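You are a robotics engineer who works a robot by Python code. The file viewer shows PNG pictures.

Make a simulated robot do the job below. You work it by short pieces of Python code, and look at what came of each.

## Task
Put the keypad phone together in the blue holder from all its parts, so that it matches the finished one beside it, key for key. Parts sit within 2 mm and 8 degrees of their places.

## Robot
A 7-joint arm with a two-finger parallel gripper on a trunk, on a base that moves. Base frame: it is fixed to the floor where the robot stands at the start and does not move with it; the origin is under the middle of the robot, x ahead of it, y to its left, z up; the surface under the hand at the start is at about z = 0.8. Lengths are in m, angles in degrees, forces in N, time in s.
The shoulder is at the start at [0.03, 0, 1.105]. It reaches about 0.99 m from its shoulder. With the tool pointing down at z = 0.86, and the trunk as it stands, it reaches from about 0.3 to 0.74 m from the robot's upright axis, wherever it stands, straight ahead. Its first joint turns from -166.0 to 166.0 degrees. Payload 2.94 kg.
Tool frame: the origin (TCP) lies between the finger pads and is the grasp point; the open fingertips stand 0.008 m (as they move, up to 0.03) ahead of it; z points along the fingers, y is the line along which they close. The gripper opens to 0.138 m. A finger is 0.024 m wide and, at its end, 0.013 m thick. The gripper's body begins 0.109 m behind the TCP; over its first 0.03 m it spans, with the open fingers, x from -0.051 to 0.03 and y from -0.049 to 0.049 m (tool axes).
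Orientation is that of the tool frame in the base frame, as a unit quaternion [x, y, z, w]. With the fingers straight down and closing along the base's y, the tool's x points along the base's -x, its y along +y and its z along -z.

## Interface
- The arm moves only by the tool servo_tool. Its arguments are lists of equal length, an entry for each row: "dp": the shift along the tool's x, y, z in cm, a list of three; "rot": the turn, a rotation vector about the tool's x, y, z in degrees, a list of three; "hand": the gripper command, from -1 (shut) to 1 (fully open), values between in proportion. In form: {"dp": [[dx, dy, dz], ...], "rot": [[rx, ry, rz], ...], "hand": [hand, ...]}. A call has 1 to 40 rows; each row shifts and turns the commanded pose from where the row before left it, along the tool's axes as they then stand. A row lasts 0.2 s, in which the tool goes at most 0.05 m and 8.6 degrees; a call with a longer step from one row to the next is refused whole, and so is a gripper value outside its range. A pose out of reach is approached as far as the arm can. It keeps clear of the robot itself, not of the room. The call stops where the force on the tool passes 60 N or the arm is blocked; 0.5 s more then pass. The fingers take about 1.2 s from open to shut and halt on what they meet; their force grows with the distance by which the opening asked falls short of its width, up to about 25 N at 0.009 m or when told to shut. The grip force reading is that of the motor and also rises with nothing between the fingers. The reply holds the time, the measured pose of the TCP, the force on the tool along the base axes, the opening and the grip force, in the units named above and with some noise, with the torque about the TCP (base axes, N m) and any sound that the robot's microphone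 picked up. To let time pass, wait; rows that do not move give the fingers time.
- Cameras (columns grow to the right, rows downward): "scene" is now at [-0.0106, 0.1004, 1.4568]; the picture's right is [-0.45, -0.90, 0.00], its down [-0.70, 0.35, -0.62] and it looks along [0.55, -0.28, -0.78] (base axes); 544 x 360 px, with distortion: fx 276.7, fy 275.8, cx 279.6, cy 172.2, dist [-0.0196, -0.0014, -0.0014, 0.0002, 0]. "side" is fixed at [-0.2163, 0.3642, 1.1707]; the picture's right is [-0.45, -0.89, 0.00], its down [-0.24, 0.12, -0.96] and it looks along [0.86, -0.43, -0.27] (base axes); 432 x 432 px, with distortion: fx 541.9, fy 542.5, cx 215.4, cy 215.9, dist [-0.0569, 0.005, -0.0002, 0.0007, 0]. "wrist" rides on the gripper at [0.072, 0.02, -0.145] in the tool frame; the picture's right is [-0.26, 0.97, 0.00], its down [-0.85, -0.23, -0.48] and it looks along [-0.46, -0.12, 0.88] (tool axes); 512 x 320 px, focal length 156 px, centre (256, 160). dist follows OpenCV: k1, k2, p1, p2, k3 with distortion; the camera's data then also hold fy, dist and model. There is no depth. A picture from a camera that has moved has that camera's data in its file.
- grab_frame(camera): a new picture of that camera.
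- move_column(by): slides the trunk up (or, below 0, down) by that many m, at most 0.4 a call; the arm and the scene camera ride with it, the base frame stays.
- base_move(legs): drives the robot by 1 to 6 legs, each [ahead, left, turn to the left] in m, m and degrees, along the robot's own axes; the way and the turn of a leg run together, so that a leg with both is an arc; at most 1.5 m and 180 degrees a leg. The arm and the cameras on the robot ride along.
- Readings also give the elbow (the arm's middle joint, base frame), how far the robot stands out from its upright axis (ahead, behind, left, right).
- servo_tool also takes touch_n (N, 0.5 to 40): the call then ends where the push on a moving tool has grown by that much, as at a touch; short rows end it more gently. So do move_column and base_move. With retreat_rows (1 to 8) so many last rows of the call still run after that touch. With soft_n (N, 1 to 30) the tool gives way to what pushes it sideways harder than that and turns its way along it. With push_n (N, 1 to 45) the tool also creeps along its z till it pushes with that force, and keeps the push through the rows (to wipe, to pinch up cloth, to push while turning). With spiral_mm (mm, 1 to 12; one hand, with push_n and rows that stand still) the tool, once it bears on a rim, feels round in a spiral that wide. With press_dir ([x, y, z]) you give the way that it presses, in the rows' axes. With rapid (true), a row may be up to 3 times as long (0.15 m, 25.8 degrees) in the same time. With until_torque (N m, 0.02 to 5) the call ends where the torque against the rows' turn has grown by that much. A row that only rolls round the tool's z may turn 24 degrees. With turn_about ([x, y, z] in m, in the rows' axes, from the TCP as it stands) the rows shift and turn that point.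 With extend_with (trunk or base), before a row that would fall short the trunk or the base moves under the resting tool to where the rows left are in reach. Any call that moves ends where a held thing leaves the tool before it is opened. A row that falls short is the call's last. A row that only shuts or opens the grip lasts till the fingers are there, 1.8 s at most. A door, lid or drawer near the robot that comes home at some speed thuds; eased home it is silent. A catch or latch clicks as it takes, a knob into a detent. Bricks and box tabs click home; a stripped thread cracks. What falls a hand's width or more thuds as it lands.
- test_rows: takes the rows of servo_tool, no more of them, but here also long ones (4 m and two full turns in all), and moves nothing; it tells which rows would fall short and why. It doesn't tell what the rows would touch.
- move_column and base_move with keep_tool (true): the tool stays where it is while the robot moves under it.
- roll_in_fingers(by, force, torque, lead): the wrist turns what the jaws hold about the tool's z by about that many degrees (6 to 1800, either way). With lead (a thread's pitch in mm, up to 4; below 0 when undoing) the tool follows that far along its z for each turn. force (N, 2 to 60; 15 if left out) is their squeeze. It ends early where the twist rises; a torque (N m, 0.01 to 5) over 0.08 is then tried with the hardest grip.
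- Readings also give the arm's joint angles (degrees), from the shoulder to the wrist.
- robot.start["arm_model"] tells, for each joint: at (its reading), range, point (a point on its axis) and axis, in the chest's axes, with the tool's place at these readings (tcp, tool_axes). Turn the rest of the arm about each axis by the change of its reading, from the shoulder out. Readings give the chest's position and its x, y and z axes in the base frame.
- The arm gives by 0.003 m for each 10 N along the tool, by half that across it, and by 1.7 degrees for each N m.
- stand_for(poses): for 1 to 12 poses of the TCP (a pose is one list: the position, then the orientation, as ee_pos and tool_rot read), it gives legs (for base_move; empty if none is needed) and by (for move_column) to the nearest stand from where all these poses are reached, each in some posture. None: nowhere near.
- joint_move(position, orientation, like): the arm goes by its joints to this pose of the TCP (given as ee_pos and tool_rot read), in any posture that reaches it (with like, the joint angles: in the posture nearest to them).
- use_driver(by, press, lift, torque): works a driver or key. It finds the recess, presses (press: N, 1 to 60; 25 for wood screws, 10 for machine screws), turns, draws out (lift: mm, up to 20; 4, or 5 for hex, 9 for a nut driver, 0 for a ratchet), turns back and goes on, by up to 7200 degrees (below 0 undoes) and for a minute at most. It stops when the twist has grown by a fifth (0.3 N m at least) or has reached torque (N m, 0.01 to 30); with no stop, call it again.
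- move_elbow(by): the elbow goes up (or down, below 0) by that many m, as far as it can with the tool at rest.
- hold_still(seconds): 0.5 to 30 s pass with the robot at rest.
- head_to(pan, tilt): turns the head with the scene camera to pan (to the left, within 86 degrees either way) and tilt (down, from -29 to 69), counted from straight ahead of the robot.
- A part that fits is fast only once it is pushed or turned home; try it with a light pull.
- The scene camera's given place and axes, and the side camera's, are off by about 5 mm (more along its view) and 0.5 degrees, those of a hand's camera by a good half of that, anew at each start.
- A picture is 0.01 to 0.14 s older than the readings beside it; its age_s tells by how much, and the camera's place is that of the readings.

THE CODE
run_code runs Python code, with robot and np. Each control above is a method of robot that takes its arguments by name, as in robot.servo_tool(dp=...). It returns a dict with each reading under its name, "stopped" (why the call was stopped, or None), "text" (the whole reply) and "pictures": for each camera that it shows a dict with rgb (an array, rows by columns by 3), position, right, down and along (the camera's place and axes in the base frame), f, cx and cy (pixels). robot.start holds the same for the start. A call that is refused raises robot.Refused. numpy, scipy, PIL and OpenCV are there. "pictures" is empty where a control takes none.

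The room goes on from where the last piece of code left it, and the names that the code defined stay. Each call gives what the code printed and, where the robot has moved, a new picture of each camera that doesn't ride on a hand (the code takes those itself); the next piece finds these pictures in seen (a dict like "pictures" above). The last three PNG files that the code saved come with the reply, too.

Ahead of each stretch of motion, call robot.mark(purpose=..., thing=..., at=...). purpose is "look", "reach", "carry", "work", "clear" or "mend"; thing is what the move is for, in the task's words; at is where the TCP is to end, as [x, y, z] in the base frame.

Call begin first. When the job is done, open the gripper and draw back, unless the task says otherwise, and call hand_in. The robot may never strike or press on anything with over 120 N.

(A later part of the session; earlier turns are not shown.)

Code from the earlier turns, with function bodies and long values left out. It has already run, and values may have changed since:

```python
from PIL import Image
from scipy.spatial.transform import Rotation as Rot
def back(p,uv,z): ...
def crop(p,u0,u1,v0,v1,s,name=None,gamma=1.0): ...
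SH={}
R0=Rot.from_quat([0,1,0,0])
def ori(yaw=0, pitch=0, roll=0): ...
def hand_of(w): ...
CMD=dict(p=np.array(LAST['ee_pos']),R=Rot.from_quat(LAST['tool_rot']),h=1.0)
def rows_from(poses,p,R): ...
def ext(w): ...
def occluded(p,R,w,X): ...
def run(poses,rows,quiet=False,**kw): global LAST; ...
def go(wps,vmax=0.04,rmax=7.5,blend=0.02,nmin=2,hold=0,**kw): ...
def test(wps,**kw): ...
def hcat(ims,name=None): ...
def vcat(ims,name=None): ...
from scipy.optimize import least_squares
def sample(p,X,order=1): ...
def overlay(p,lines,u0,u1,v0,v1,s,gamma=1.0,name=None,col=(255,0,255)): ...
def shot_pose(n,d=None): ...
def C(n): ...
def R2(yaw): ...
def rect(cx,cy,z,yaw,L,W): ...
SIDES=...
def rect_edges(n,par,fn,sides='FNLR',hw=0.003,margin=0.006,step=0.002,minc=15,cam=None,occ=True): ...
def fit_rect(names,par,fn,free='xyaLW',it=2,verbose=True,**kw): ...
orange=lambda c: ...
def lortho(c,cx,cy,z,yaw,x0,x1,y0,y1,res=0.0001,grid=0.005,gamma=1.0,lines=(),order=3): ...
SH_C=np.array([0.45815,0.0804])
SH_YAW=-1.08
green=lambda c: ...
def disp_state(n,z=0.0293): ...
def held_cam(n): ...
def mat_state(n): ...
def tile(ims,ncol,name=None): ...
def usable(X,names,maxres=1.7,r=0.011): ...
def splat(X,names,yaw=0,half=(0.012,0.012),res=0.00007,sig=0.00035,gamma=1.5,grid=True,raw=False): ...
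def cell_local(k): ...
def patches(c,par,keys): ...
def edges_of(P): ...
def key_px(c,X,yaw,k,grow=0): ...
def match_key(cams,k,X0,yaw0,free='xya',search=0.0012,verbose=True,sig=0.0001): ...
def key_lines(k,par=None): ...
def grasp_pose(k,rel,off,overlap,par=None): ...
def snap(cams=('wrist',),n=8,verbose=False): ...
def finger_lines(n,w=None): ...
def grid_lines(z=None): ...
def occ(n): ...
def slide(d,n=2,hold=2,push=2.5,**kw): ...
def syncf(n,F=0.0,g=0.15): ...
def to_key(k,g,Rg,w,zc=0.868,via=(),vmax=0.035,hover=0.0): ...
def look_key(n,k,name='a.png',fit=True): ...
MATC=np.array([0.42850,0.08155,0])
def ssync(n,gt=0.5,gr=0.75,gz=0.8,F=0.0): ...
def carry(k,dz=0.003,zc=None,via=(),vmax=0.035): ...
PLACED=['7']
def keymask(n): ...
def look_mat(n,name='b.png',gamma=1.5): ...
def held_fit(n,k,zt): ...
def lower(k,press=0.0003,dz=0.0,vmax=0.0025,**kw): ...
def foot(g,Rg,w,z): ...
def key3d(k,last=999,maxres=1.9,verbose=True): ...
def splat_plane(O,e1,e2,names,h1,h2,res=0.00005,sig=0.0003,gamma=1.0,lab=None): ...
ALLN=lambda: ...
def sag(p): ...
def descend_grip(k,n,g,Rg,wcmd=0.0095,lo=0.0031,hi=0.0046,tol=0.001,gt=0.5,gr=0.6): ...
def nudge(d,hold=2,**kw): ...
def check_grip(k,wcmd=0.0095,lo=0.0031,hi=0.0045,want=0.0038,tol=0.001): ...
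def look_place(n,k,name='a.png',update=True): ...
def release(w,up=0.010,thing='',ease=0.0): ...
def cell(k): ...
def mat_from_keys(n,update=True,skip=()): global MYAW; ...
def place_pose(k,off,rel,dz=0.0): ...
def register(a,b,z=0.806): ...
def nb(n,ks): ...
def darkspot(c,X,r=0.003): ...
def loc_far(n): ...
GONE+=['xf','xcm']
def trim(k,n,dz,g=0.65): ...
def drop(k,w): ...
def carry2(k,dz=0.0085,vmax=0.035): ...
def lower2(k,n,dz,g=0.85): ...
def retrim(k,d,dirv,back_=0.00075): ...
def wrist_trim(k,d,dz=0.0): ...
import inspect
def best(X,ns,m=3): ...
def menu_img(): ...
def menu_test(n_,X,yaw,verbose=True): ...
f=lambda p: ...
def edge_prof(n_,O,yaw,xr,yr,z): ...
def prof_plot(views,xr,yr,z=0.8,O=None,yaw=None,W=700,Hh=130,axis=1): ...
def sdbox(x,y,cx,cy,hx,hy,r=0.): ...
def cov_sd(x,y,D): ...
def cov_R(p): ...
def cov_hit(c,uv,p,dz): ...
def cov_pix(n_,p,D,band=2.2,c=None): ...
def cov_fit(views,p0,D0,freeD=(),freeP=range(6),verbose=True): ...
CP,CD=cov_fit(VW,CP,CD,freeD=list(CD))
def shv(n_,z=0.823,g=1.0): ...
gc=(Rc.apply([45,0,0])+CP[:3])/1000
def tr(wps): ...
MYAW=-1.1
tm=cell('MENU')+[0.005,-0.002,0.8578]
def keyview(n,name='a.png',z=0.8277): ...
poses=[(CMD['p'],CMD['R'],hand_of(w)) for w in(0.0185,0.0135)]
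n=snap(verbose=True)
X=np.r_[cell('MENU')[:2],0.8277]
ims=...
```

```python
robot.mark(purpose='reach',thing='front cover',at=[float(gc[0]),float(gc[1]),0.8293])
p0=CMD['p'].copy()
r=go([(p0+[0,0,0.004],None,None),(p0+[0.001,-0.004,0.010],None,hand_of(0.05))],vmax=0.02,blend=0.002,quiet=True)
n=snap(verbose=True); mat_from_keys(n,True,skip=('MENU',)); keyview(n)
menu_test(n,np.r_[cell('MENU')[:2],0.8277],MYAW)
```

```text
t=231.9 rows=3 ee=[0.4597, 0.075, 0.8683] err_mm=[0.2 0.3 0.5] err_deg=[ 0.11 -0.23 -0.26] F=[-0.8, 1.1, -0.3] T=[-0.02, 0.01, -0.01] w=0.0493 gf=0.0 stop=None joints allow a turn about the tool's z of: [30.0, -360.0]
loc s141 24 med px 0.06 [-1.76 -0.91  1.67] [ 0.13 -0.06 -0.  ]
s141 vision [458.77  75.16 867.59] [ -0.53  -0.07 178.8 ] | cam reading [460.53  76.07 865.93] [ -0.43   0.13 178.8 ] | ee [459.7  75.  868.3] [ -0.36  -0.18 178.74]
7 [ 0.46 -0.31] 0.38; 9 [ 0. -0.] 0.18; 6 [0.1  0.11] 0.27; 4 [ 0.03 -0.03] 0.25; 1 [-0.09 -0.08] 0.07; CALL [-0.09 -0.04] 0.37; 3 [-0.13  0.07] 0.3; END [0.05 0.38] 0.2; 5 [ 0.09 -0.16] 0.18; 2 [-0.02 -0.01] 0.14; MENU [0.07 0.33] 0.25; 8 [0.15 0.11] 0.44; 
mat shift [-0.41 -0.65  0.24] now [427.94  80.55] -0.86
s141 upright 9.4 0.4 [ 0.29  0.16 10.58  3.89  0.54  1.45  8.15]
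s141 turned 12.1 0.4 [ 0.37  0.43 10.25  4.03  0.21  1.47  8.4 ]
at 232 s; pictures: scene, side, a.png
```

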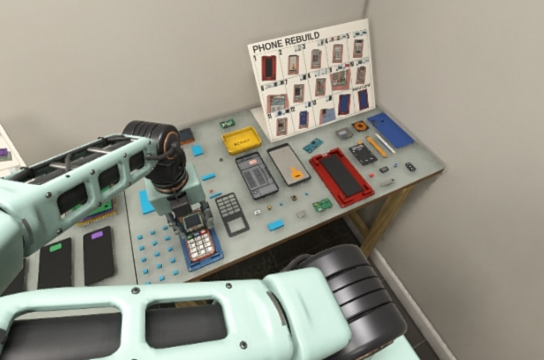

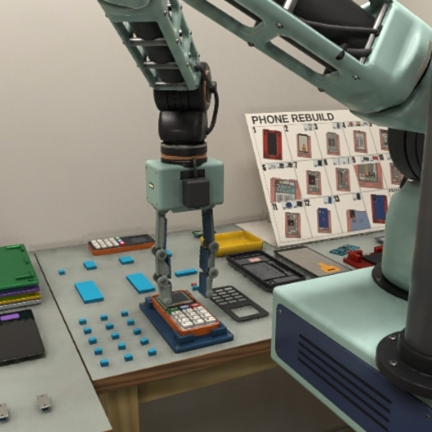

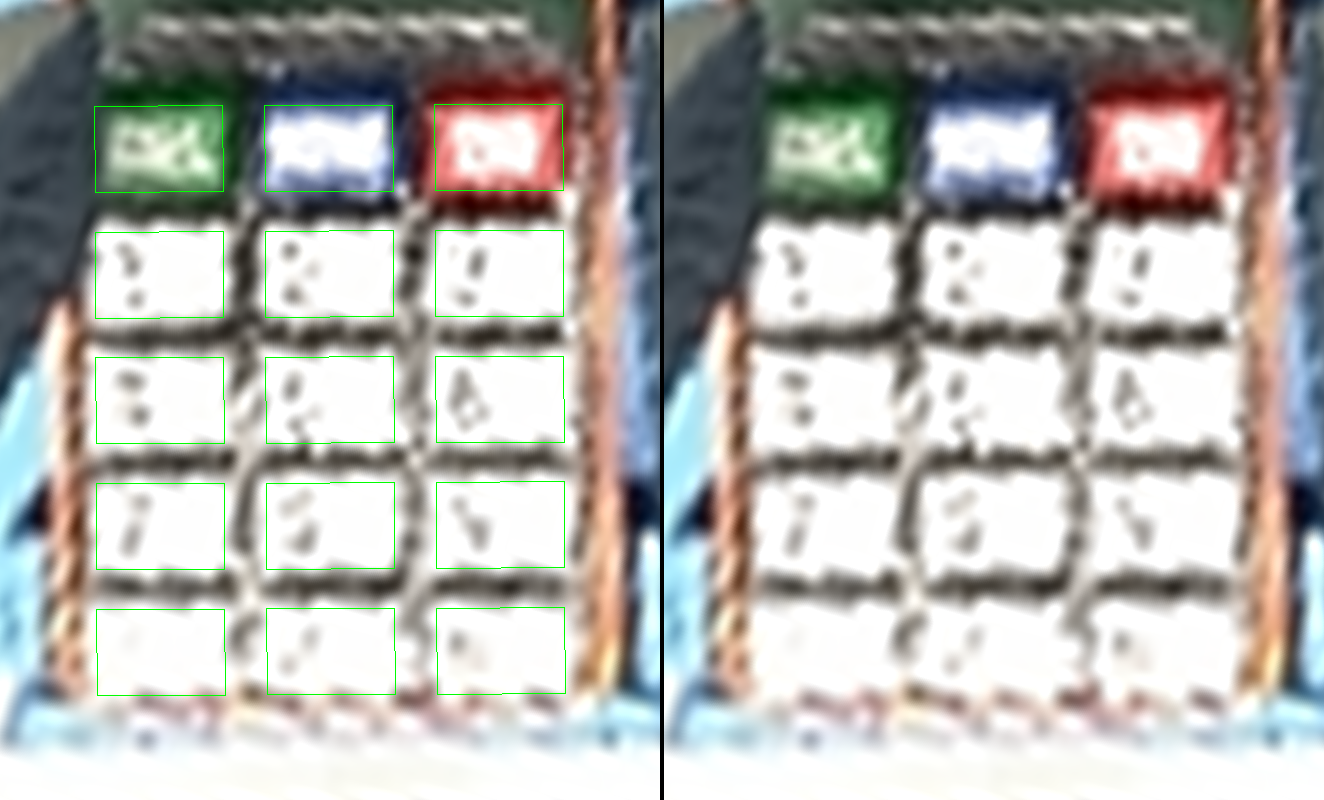

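```python
ssync(n,gt=0.3,gr=0.3,gz=0.5)
Rg=ori(-180.9); zt=0.7989+ext(0.066)+0.0002; print(zt)
r=go([(np.r_[gc[:2],0.868],Rg,hand_of(0.066)),(np.r_[gc[:2],zt+0.0015],None,None)],vmax=0.03,blend=0.008)
n=snap(verbose=True)
def cov_lines(p,D=None,dz=0):
    D=D or CD; R=cov_R(p); B=lambda cx,cy,hx,hy:(R.apply([[cx+a*hx,cy+b*hy,dz] for a,b in((1,1),(1,-1),(-1,-1),(-1,1),(1,1))])+p[:3])/1000
    return [B((D['x0']+D['x1'])/2,0,(D['x1']-D['x0'])/2,D['W']/2),B((D['wx0']+D['wx1'])/2,0,(D['wx1']-D['wx0'])/2,D['wy']/2)]+[B(i*12.6,j*17,D['hx']/2,D['hy']/2) for i in range(-2,3) for j in(-1,0,1)]
q,_=cov_fit([n],CP,CD,freeP=[0,1,3]); p,R=shot_pose(n); print('cover in tool',R.inv().apply(q[:3]-p*1000).round(2))
overlay(C(n),cov_lines(q)+finger_lines(n),170,340,40,190,7,name='a.png')
```

```text
err xyz [-0.75  0.44 -0.21] rad/tan -0.52 0.69 [ 0.04 -0.34 -0.2 ]
0.828295417837651
t=233.7 rows=7 ee=[0.4719, -0.0187, 0.8299] err_mm=[0.9 0.4 0.1] err_deg=[-0.11  0.12 -0.25] F=[-0.2, 0.1, 0.4] T=[-0.05, 0.0, 0.0] w=0.0685 gf=0.2 stop=None joints allow a turn about the tool's z of: [50.0, -360.0]
   q [-68.7, 59.1, -73.0, 132.9, 75.7, 57.8, 125.8] chest [0.0999, -0.0701, 1.1061]
loc s142 26 med px 0.09 [-1.25 -0.19 -1.09] [-0.13 -0.07  0.02]
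s142 vision [470.94 -17.73 829.49] [  0.14   0.28 178.91] | cam reading [472.19 -17.54 830.58] [  0.25   0.08 178.89] | ee [471.9 -18.7 829.9] [  0.18   0.18 178.85]
[515.92 -19.58 801.36 179.14  -0.82  -0.03] {} rms 0.19 3639
cover in tool [45.06  0.9  28.07]
at 234 s; pictures: scene, side, a.png
```

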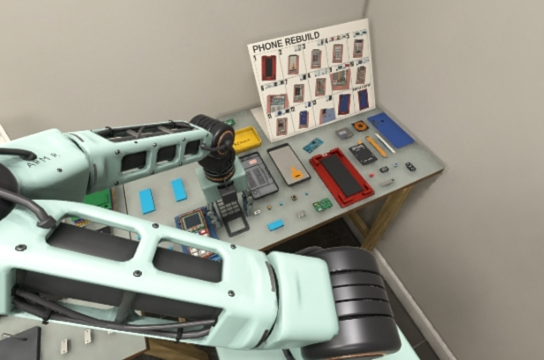

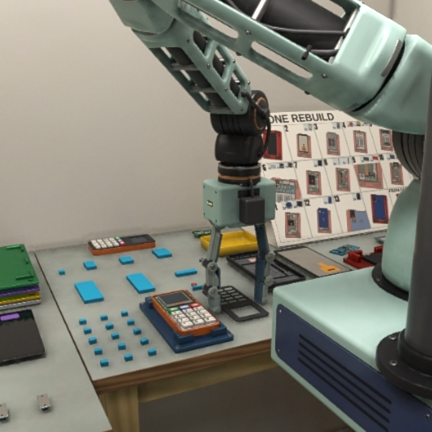

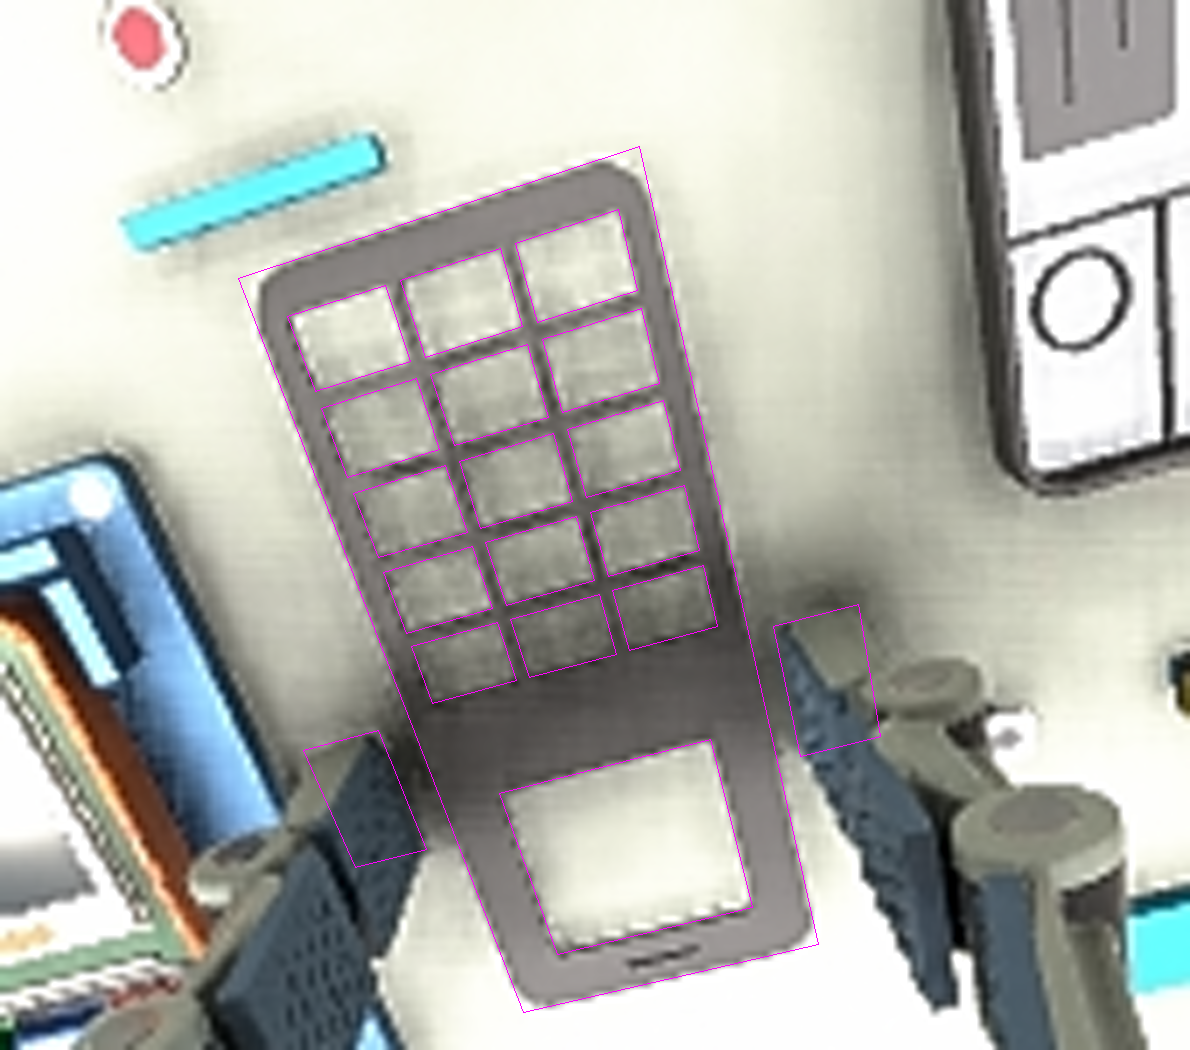

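```python
c=C('s142'); Xr=back(c,np.array([170+143/7,40+40/7]),0.801); print(Xr)
us=sorted(usable(Xr,ALLN(),r=0.008),key=lambda t:t[1]); print(us[:8])
ims=[lortho(C(a),Xr[0],Xr[1],0.801,0,-0.015,0.015,-0.015,0.015,res=0.0001,grid=0.01) for a,b in us[:4]]
hcat(ims).save('a.png')
st=robot.start['pictures']; crop(st['side'],40,432,150,400,4,name='b.png')
print(list(SH.keys())[:6])
```

```text
[0.58093831 0.00848592 0.801     ]
[('s142', np.float64(0.8158193678982)), ('s60', np.float64(1.06892764166792)), ('s59', np.float64(1.0690917349849123)), ('s57', np.float64(1.0773878765811618)), ('s58', np.float64(1.0838646181024196)), ('s21', np.float64(1.1001403928705074)), ('s20', np.float64(1.104664817911215)), ('s56', np.float64(1.112920316575647))]
['s0', 's1', 's2', 's3', 's4', 's5']
at 234 s; pictures: a.png, b.png
```

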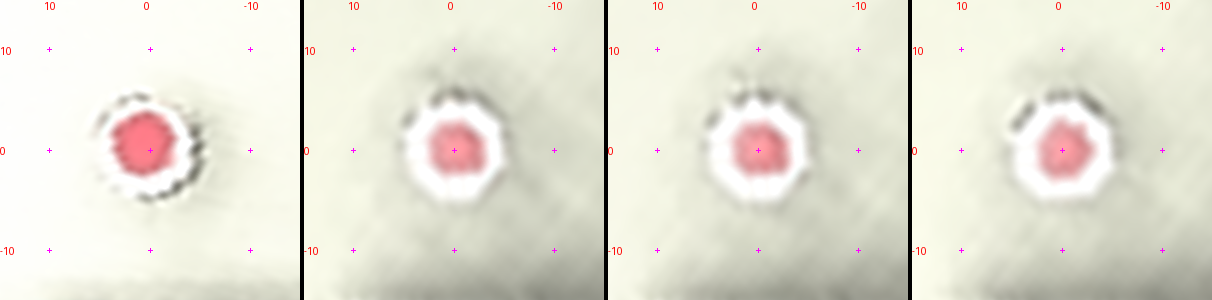

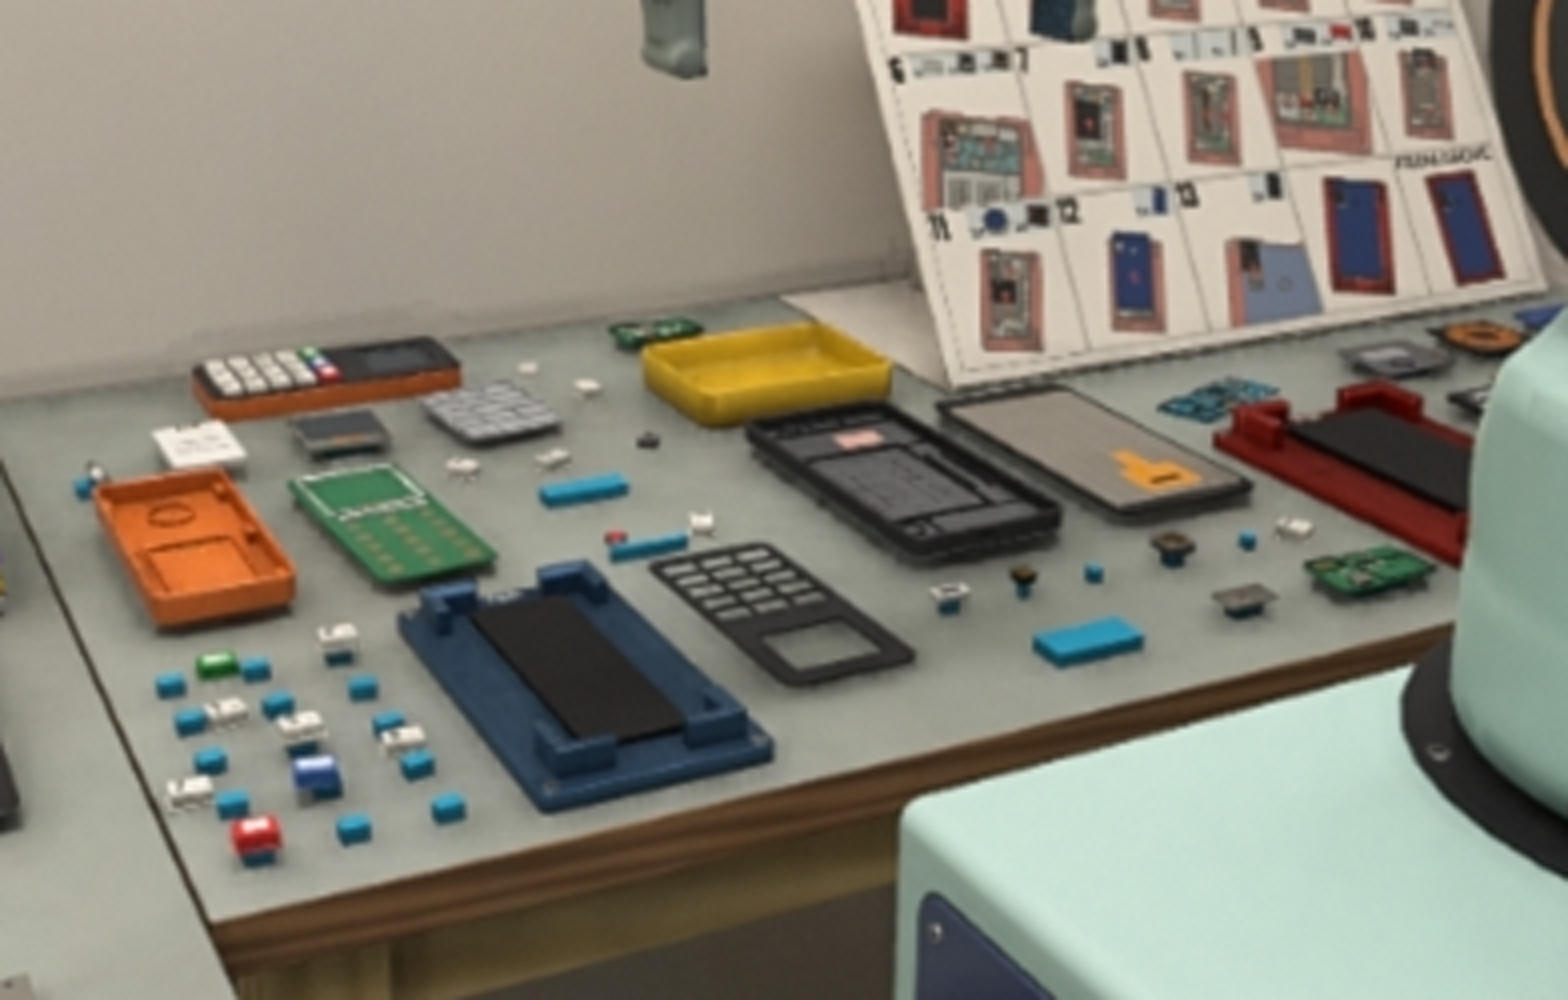

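```python
hcat([shv(n_,z=0.812,g=1.0) for n_ in('s8','s12','s19','s24')]).save('a.png')
ims=[]
for n_ in('s0','s1','s2','s3','s4'):
    if 'wrist' in SH[n_]: 
        I=Image.fromarray(SH[n_]['wrist']['rgb'].astype(np.uint8)); ims.append(I.resize((768,480),Image.BICUBIC))
vcat([hcat(ims[:2]),hcat(ims[2:4])]).save('b.png')
```

```text
at 234 s; pictures: a.png, b.png
```

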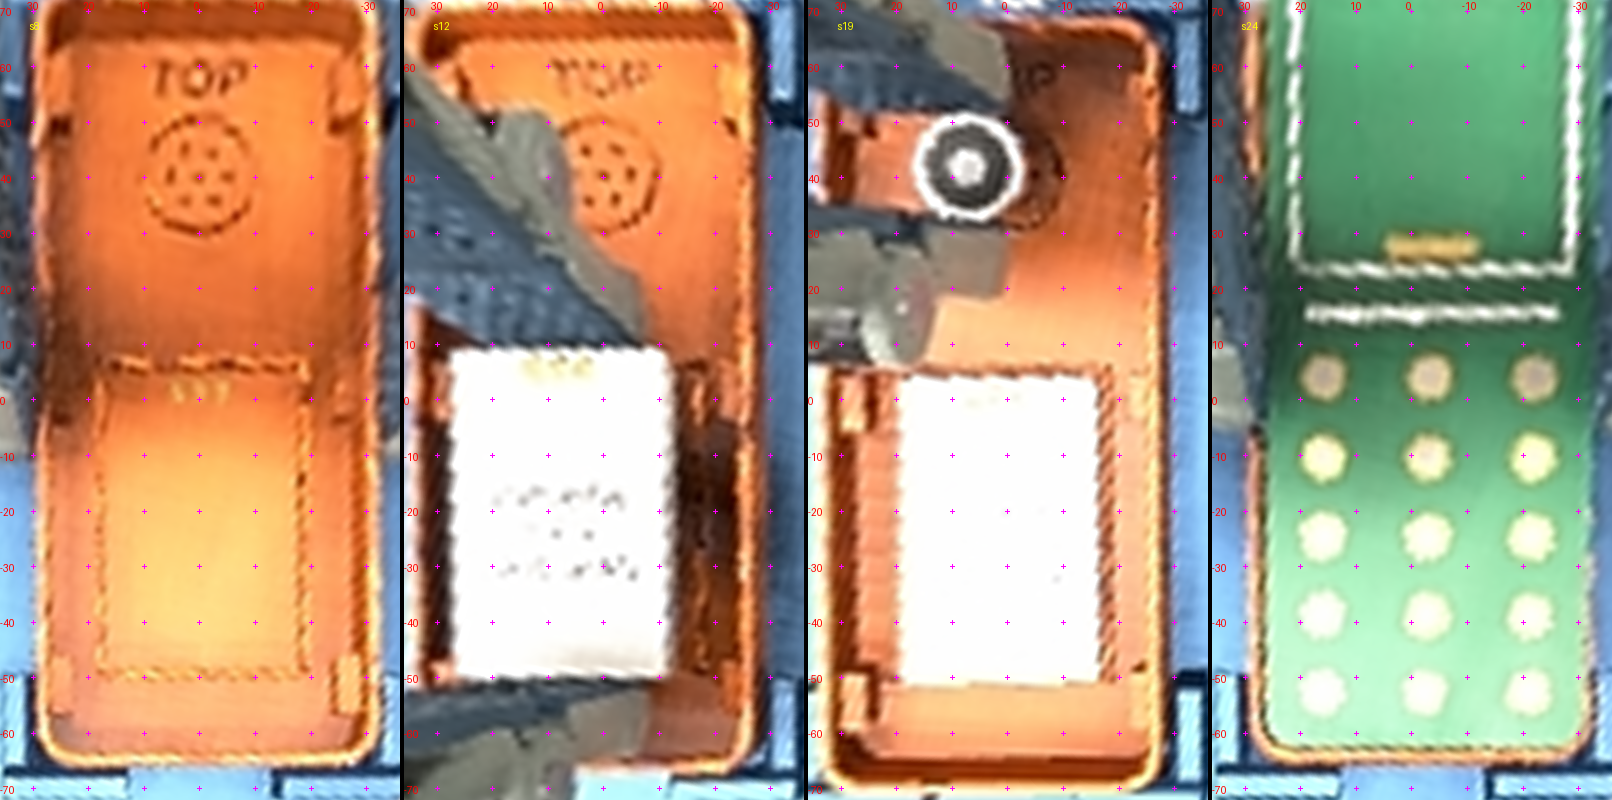

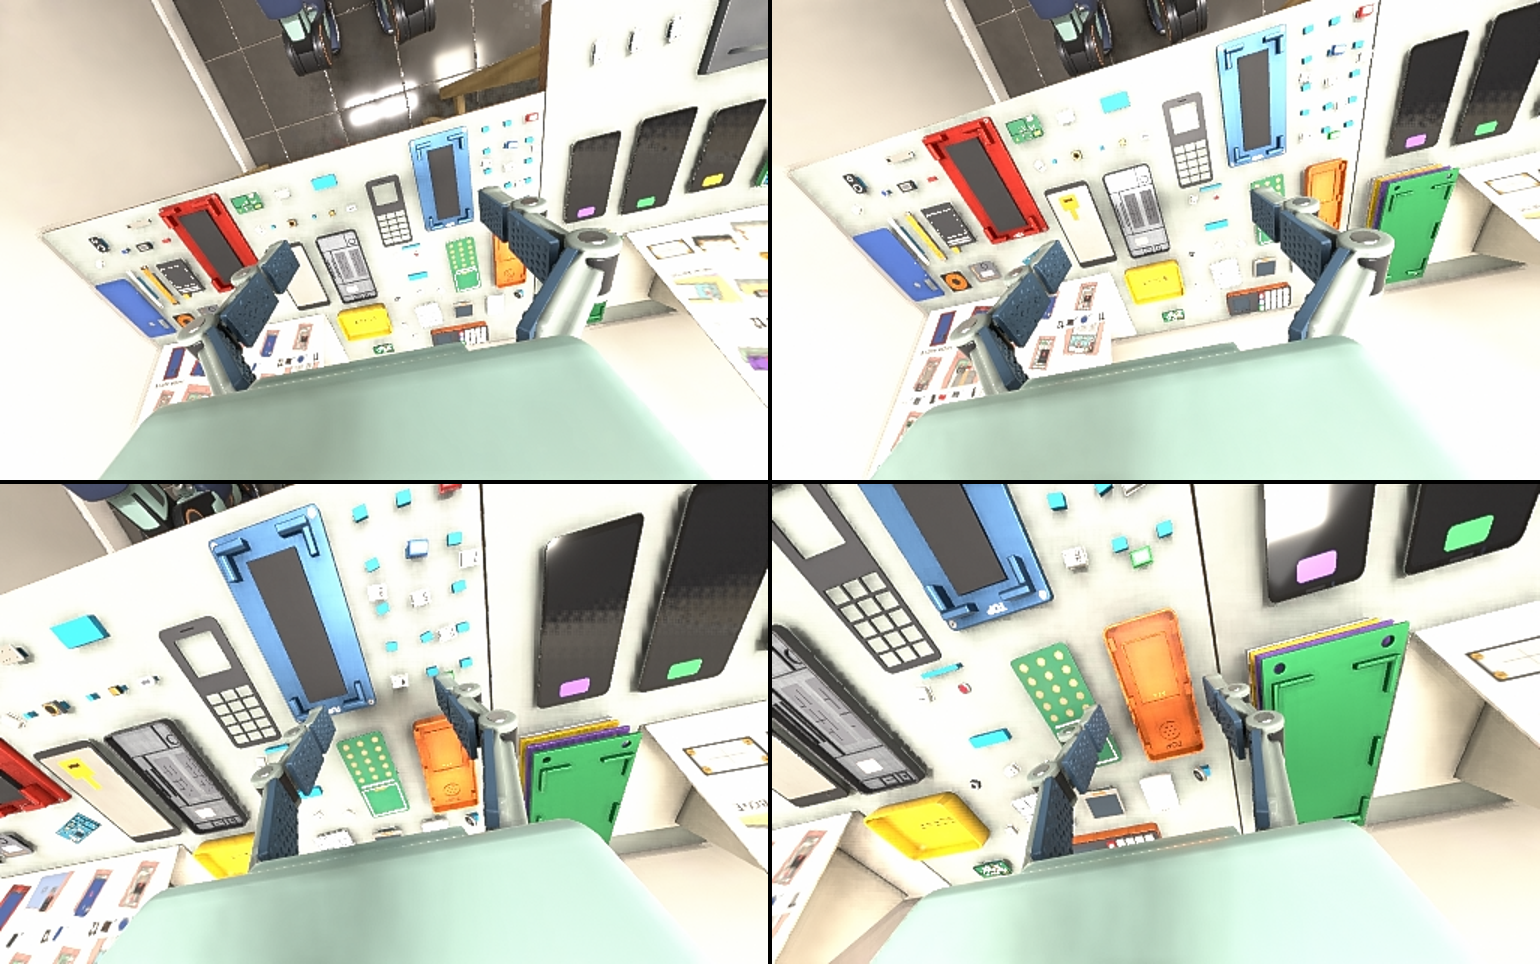

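```python
poses=[(CMD['p'],CMD['R'],CMD['h'])]*4+[(CMD['p'],CMD['R'],hand_of(0.050))]
r=run(poses,rows_from(poses,CMD['p'],CMD['R']),quiet=True,push_n=2)
GONE.append('ho')
n=snap(verbose=True)
p,R=shot_pose(n); q0=CP.copy(); q0[1]+=1.2
q,_=cov_fit([n],q0,CD,freeP=[0,1,3]); print('cover in tool',R.inv().apply(q[:3]-p*1000).round(2))
q2,_=cov_fit([n],q,CD); 
overlay(C(n),cov_lines(q)+finger_lines(n),170,340,40,190,7,name='a.png')
```

```text
t=235.2 rows=5 ee=[0.4721, -0.0188, 0.8294] err_mm=[ 1.1  0.3 -0.4] err_deg=[ 0.    0.   -0.13] F=[-0.4, -0.5, 4.1] T=[-0.04, 0.03, -0.04] w=0.0582 gf=19.3 stop=None mean force: [-0.18, 0.27, 2.35] joints allow a turn about the tool's z of: [50.0, -360.0]
loc s143 14 med px 0.06 [-1.61 -1.08 -0.77] [-0.   -0.    0.14]
s143 vision [471.28 -18.21 828.99] [ -0.27   0.1  178.91] | cam reading [472.89 -17.13 829.76] [ -0.27   0.1  178.77] | ee [472.1 -18.8 829.4] [ -0.    -0.   178.97]
[516.17 -19.39 801.36 178.99  -0.82  -0.03] {} rms 0.204 3570
cover in tool [44.83  0.3  27.77]
[516.12 -19.29 800.7  179.02  -1.23   0.13] {} rms 0.201 3594
at 235 s; pictures: scene, side, a.png
```

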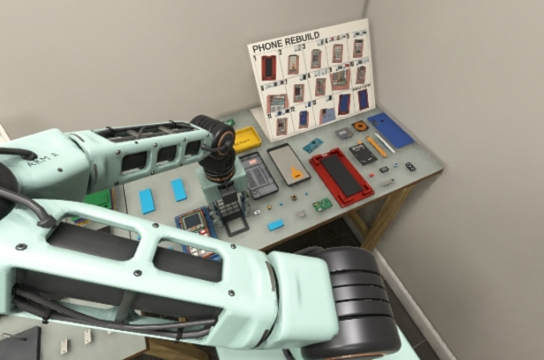

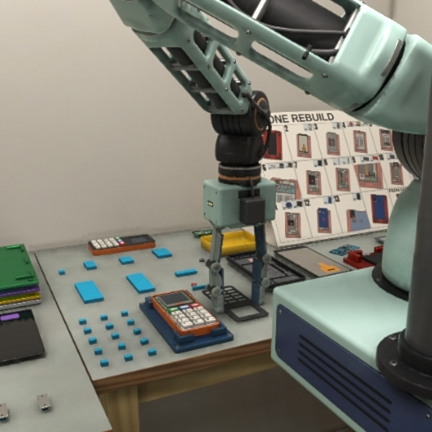

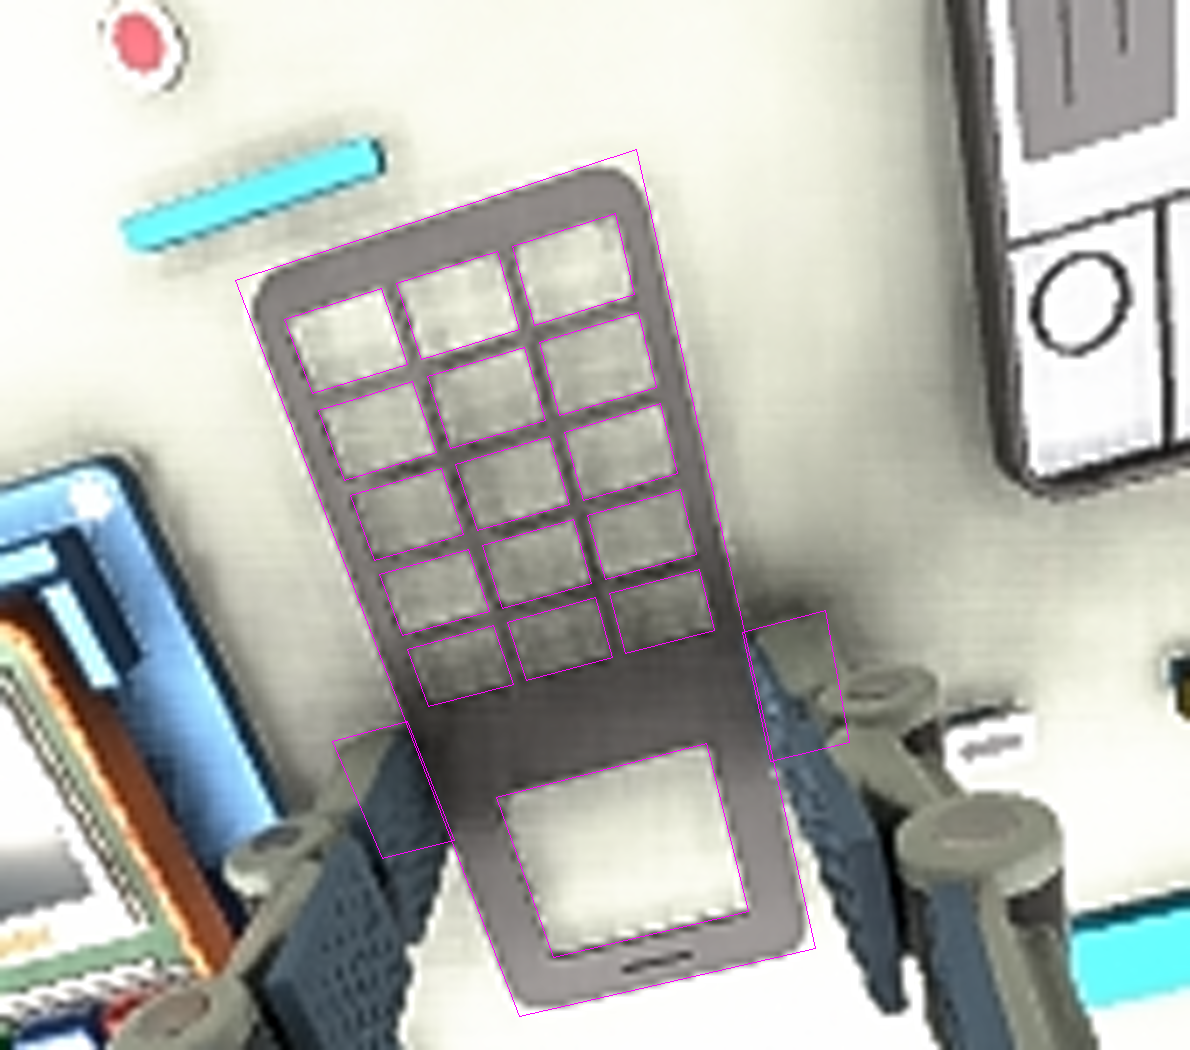

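```python
p,R=shot_pose('s143'); qh=q.copy(); qh[2]=801.2; qh[4]=-0.95; qh,_=cov_fit(['s143'],qh,CD,freeP=[0,1,3])
CREL=(R.inv().apply(qh[:3]/1000-p),R.inv()*cov_R(qh)); print(CREL[0]*1000,(CREL[1]*R0).as_euler('ZYX',degrees=True))
def cov_target(gx,gy,ztop,yaw,pitch=0):
    Rc=Rot.from_euler('ZYX',[yaw,pitch,0],degrees=True); Rt=Rc*CREL[1].inv(); return np.array([gx,gy,ztop])-Rt.apply(CREL[0]),Rt
pt,Rt=cov_target(0.4285,0.0808,0.8277+0.008+0.0016,-1.0); print(pt,(Rt*R0.inv()).as_euler('ZYX',degrees=True))
CMD['p']=np.array([0.4711,-0.0187,0.8282])
robot.mark(purpose='carry',thing='front cover',at=(pt-[0,0,0.012]).tolist())
p0=CMD['p'].copy(); zc=0.872
wps=[(np.r_[p0[:2],zc],None,None),(np.r_[(p0[:2]+pt[:2])/2,zc+0.002],ori(-91),None),(np.r_[pt[:2],zc],Rt,None),(pt,Rt,None)]
print(test(wps,vmax=0.025,rmax=8,blend=0.006))
r=go(wps,vmax=0.025,rmax=8,blend=0.006)
n=snap(verbose=True)
def cov_now(n_): 
    p,R=shot_pose(n_); return np.r_[(p+R.apply(CREL[0]))*1000,(R*CREL[1]).as_euler('ZYX',degrees=True)]
qn=cov_now(n); print(qn.round(2))
overlay(C(n),cov_lines(qn),170,340,40,190,7,name='a.png')
```

```text
[516.16 -19.38 801.2  178.99  -0.95  -0.03] {} rms 0.202 3592
[44.81765083  0.28624605 27.92597964] [-0.08035326 -1.12400539  0.09216948]
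[0.47384263 0.07961588 0.86434086] [-1.07856025  1.12413212  0.09061059]
every row is in reach
t=241.1 rows=27 ee=[0.4744, 0.0799, 0.8644] err_mm=[0.6 0.3 0.1] err_deg=[ 0.01 -0.09 -0.18] F=[-0.6, -0.8, -1.5] T=[0.02, -0.04, -0.01] w=0.0582 gf=19.3 stop=None joints allow a turn about the tool's z of: [210.0, -250.0]
   q [-65.0, 32.5, -48.8, 126.5, 40.6, 39.2, -11.7] chest [0.0998, -0.0696, 1.1033]
loc s144 13 med px 0.06 [ 0.14 -1.23  0.23] [0.02 0.05 0.04]
s144 vision [473.97  79.86 864.53] [ 0.17  1.15 -1.26] | cam reading [473.83  81.1  864.29] [ 0.15  1.1  -1.3 ] | ee [474.4  79.9 864.4] [ 0.11  1.03 -1.26]
[428.62  81.22 837.51  -1.18   0.03   0.07]
at 241 s; pictures: scene, side, a.png
```

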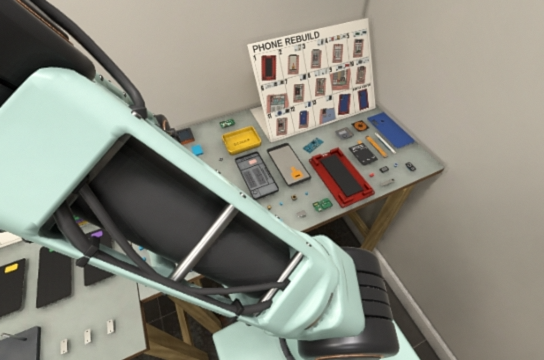

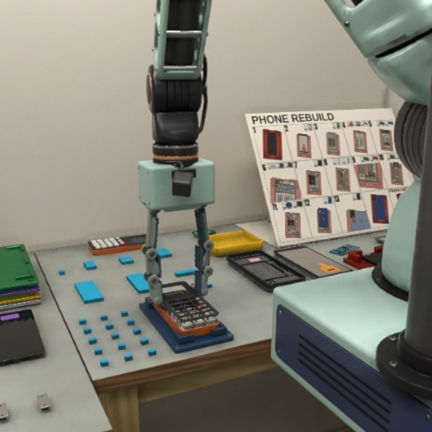

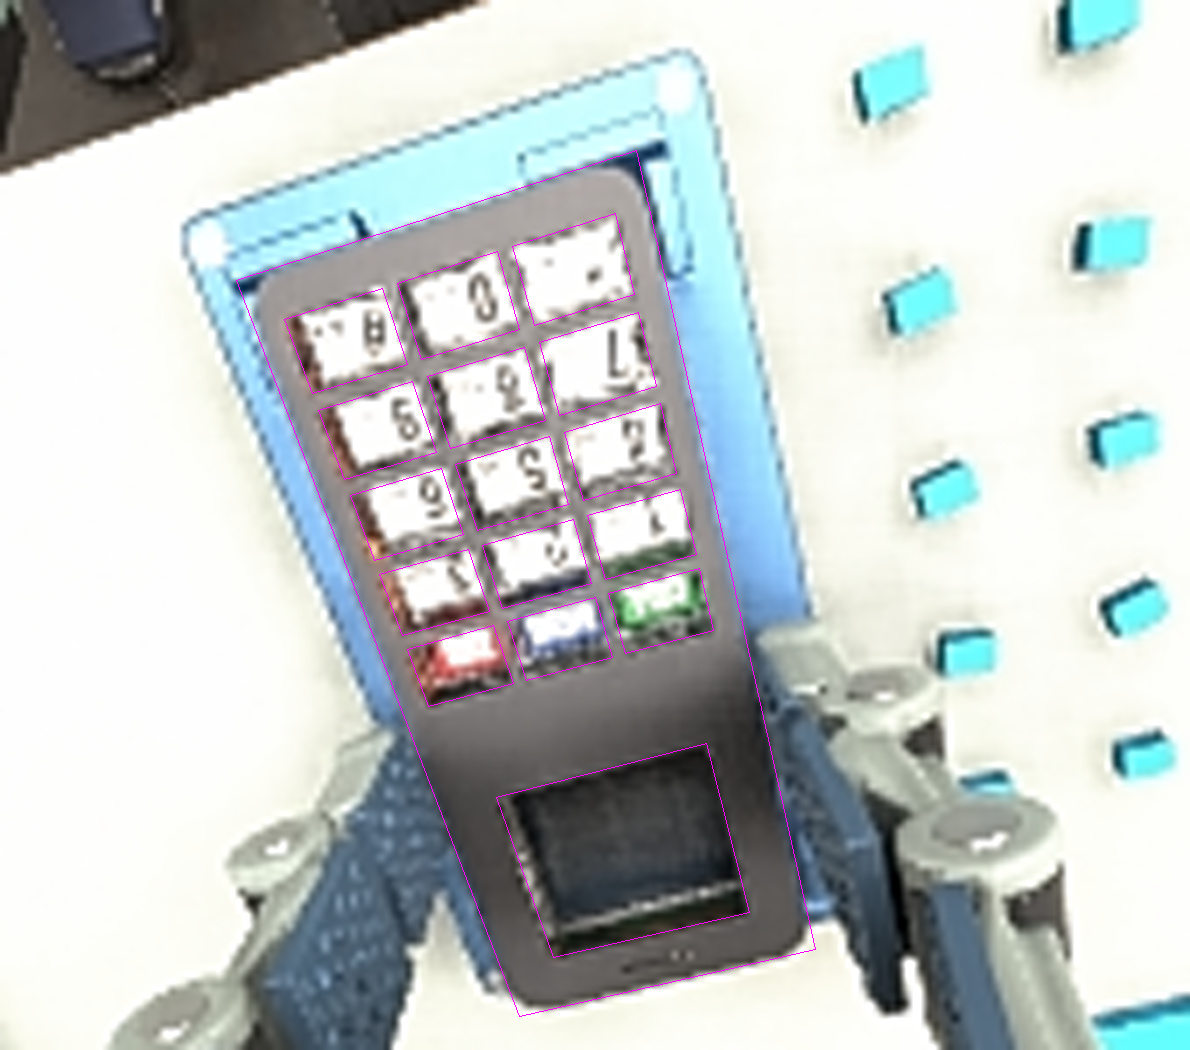

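```python
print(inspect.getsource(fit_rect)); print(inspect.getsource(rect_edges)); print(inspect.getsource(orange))
mat_from_keys('s144',False,skip=('MENU','CALL','END','1','2','3'))
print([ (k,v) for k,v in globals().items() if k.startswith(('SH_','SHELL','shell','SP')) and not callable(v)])
hcat([shv('s141'),shv('s138'),shv('s144',z=0.8277),shv('s144',z=0.8375)]).save('a.png')
```

```text
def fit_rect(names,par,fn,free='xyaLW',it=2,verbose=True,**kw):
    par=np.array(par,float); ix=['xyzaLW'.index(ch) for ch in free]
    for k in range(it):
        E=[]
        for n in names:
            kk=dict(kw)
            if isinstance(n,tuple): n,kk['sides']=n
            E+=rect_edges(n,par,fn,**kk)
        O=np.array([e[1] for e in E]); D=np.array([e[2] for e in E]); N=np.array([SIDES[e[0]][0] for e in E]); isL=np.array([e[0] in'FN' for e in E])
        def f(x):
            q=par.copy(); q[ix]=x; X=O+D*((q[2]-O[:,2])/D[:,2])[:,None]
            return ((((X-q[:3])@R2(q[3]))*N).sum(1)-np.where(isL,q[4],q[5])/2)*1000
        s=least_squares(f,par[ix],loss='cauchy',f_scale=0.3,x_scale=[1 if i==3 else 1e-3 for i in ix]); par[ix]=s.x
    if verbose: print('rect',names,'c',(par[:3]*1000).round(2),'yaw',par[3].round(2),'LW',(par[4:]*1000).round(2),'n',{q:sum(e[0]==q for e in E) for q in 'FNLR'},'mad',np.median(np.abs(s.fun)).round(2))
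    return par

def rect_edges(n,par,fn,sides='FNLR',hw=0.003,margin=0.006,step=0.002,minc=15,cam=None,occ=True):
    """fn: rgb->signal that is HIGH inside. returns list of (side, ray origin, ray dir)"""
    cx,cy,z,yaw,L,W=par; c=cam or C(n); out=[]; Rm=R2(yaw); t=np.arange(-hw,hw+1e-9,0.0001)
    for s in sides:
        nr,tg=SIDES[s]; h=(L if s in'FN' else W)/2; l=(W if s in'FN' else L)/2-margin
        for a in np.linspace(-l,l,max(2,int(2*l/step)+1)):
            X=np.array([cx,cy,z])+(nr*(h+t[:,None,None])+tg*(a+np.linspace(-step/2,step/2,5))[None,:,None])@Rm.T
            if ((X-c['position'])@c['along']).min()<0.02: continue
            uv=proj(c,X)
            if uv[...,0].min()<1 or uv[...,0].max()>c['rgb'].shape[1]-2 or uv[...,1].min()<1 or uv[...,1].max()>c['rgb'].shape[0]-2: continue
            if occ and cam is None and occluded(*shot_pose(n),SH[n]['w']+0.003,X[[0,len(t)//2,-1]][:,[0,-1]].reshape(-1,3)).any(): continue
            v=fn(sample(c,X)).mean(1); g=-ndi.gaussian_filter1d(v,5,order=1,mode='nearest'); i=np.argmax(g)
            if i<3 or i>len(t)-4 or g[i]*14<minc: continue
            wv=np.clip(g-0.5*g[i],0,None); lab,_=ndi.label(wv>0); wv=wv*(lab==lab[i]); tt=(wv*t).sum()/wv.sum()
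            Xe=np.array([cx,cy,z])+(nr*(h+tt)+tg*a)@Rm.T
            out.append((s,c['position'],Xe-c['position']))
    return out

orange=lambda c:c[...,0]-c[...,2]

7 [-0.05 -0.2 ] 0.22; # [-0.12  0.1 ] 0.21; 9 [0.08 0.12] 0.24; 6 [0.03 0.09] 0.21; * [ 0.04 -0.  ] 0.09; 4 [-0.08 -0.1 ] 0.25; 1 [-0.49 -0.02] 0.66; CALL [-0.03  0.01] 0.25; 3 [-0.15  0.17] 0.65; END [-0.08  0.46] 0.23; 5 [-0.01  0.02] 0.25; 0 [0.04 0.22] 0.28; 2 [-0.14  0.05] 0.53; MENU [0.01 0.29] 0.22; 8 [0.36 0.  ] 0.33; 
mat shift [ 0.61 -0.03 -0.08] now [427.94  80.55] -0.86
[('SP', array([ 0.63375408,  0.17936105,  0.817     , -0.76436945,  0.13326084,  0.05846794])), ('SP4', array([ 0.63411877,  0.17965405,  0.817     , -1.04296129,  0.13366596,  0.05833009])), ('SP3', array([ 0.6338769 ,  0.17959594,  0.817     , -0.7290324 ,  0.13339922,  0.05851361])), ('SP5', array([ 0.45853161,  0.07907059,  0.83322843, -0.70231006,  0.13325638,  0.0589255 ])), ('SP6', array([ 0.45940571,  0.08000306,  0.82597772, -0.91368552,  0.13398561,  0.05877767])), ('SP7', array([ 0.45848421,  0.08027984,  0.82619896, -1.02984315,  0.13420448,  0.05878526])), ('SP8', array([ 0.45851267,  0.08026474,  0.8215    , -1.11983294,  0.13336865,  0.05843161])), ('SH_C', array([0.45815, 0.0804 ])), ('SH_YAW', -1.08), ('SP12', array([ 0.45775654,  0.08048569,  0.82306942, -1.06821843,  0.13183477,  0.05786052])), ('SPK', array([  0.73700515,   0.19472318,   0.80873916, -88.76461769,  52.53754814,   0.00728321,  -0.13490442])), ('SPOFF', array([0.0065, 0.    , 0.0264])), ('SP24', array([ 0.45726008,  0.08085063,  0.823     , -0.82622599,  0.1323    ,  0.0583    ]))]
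at 241 s; pictures: a.png
```

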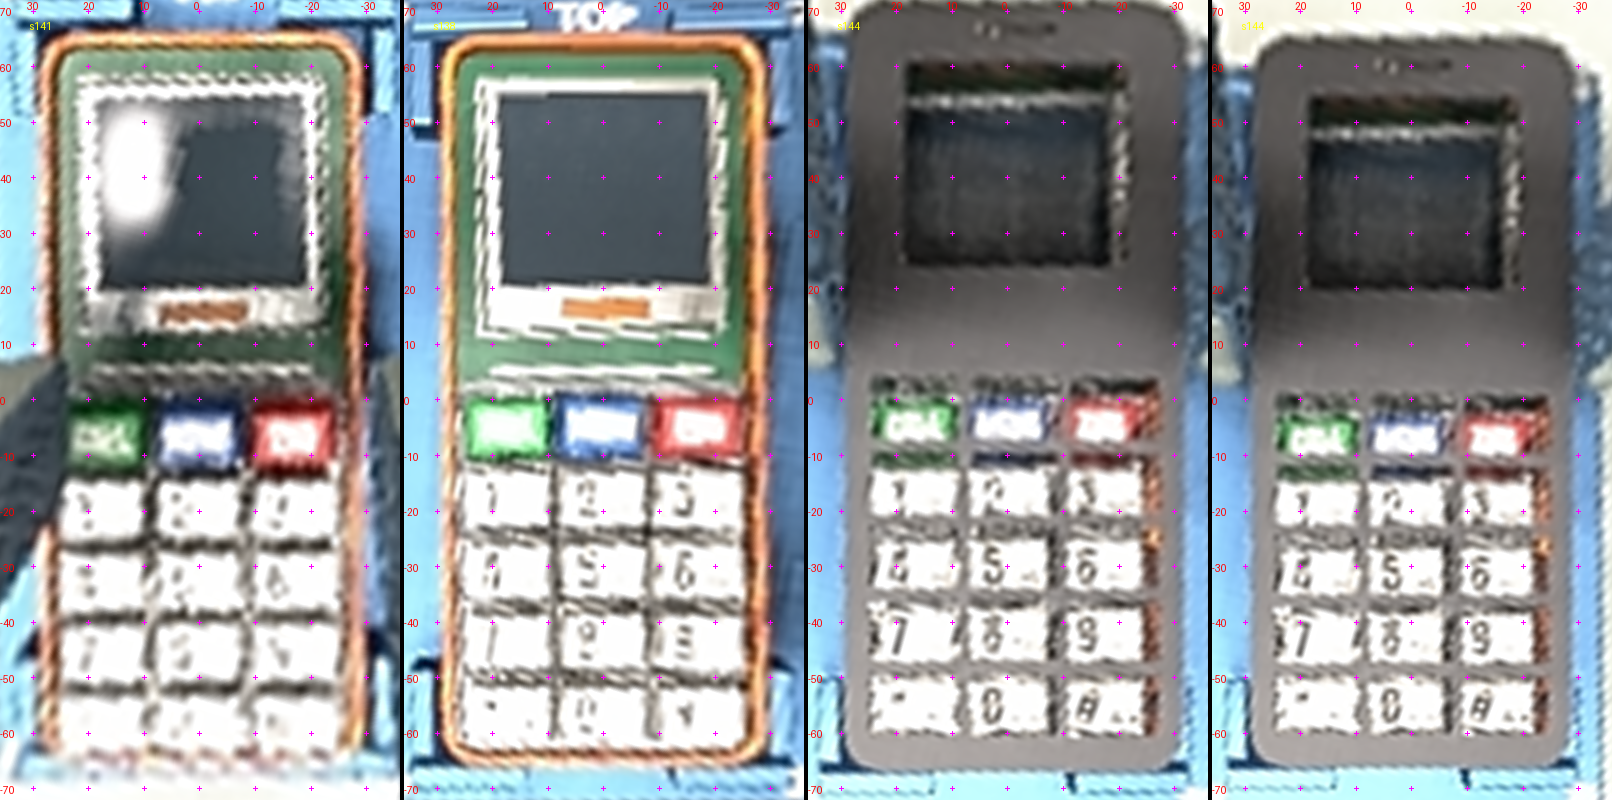

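```python
par0=[SH_C[0],SH_C[1],0.8231,SH_YAW,0.132,0.058]
def rim_fit(n_,sides='FNLR',z=0.8231):
    c=C(n_); out={}; t=np.arange(-0.003,0.003,0.0001); A=[];b=[]
    for s_ in sides:
        nr,tg=SIDES[s_]; h=(0.132 if s_ in'FN' else 0.058)/2-0.0009; l=(0.058 if s_ in'FN' else 0.132)/2-0.009; res=[]
        for a in np.arange(-l+0.003,l-0.002,0.006):
            X=np.array([SH_C[0],SH_C[1],z])+(nr*(h+t[:,None,None])+tg*(a+np.linspace(-0.003,0.003,13))[None,:,None])@R2(SH_YAW).T
            if occluded(*shot_pose(n_),SH[n_]['w']+0.003,X[[0,-1]][:,[0,-1]].reshape(-1,3)).any(): continue
            s=sample(c,X).mean(1); v=np.clip(s[:,0]-s[:,2],0,None)
            if v.max()<50: continue
            w=np.clip(v-0.4*v.max(),0,None); d=(w*t).sum()/w.sum()*1000; res.append(round(d,2)); P=(nr*h+tg*a)*1000
            A.append([nr[0],nr[1],(-P[1]*nr[0]+P[0]*nr[1])*np.pi/180,abs(nr[0]),abs(nr[1])]); b.append(d)
        out[s_]=round(float(np.median(res)),2) if res else None
    x=least_squares(lambda x:np.r_[np.array(A)@x-b,x[3:]*0.3],np.zeros(5),loss='soft_l1',f_scale=0.2).x
    print(n_,(c['position']*1000).round(),out,'centre',(SH_C*1000+x[:2]).round(2),'yaw',round(SH_YAW+x[2],2),x[3:].round(2))
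for n_ in('s101','s138','s141'): rim_fit(n_)
print(CD)
```

```text
s101 [ 495.   59. 1001.] {'F': -0.56, 'N': None, 'L': -1.18, 'R': -0.72} centre [457.63  80.18] yaw -1.09 [ 0.   -0.95]
s138 [ 458.  102. 1014.] {'F': -0.76, 'N': -1.15, 'L': -0.35, 'R': -0.91} centre [458.33  80.65] yaw -0.95 [-0.95 -0.61]
s141 [ 530.   52. 1012.] {'F': -0.35, 'N': None, 'L': -1.17, 'R': -0.78} centre [457.83  80.17] yaw -1.1 [-0.   -0.95]
{'x0': np.float64(-36.669365420357906), 'x1': np.float64(95.12292130789895), 'W': np.float64(58.082258222083844), 'r': np.float64(7.259179633310257), 'hx': np.float64(10.247958606294516), 'hy': np.float64(14.761083172681255), 'wx0': np.float64(49.224123370938045), 'wx1': np.float64(83.88974117942527), 'wy': np.float64(37.53542432890926), 't': np.float64(1.4633278578201954)}
at 241 s; pictures: none, as the robot has not moved
```

```python
ssync('s144',gt=0.7,gr=0.7,gz=0.8)
CT=(0.42855,0.0807,-1.0)
pt,Rt=cov_target(CT[0],CT[1],0.8302,CT[2]); dyaw=(Rt*shot_pose('s144')[1].inv()).as_rotvec()[2]; Rn=Rot.from_rotvec([0,0,dyaw])*CMD['R']; print(((pt-CMD['p'])*1000).round(2),np.degrees(dyaw))
r=go([(pt,Rn,None)],vmax=0.004,hold=1,touch_n=2.5,quiet=True)
n=snap(verbose=True); qn=cov_now(n); print(qn.round(2)); mat_from_keys(n,True,skip=('MENU','END','8'))
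def covview(n_,zt,name='a.png'):
    c=C(n_); L=[rect(*cell(kk)[:2],0.8277,MYAW,0.0086,0.0128) for kk in PLACED]
    hcat([lortho(c,MATC[0],MATC[1],zt,SH_YAW,-0.042,0.04,-0.033,0.033,res=0.0001,grid=0,gamma=1.0,lines=L),lortho(c,MATC[0],MATC[1],zt,SH_YAW,-0.042,0.04,-0.033,0.033,res=0.0001,grid=0,gamma=1.0)]).save(name)
covview(n,0.8285)
```

```text
err xyz [0.12 0.25 0.19] rad/tan 0.21 0.18 [ 0.07  0.03 -0.18]
[-0.04 -0.27 -7.25] 0.17713927284671208
t=242.2 rows=5 ee=[0.4744, 0.0802, 0.8577] err_mm=[0.5 0.7 0.5] err_deg=[-0.22 -0.09  0.24] F=[0.1, 0.3, 0.1] T=[0.0, -0.01, -0.01] w=0.0582 gf=19.1 stop=None joints allow a turn about the tool's z of: [210.0, -250.0]
loc s145 13 med px 0.06 [-0.91 -0.27 -1.32] [0.03 0.04 0.08]
s145 vision [473.94  79.93 857.22] [ 0.12  1.11 -0.78] | cam reading [474.85  80.2  858.54] [ 0.1   1.08 -0.86] | ee [474.4  80.2 857.7] [-0.11  1.03 -0.69]
[428.6   80.89 830.17  -0.7   -0.01   0.03]
7 [-0.03 -0.13] 0.4; # [-0.12  0.12] 0.29; 9 [0.18 0.1 ] 0.32; 6 [0.03 0.03] 0.24; * [ 0.18 -0.01] 0.17; 4 [-0.21 -0.15] 0.2; 1 [ 0.24 -0.05] 0.11; CALL [-0.1  -0.03] 0.37; 3 [-0.11  0.07] 0.29; END [-0.06  0.44] 0.26; 5 [ 0.05 -0.03] 0.27; 0 [0.1  0.24] 0.38; 2 [ 0.06 -0.02] 0.16; MENU [0.12 0.17] 0.24; 8 [0.37 0.  ] 0.27; 
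mat shift [ 0.49  0.05 -0.05] now [428.43  80.6 ] -0.92
at 242 s; pictures: scene, side, a.png
```

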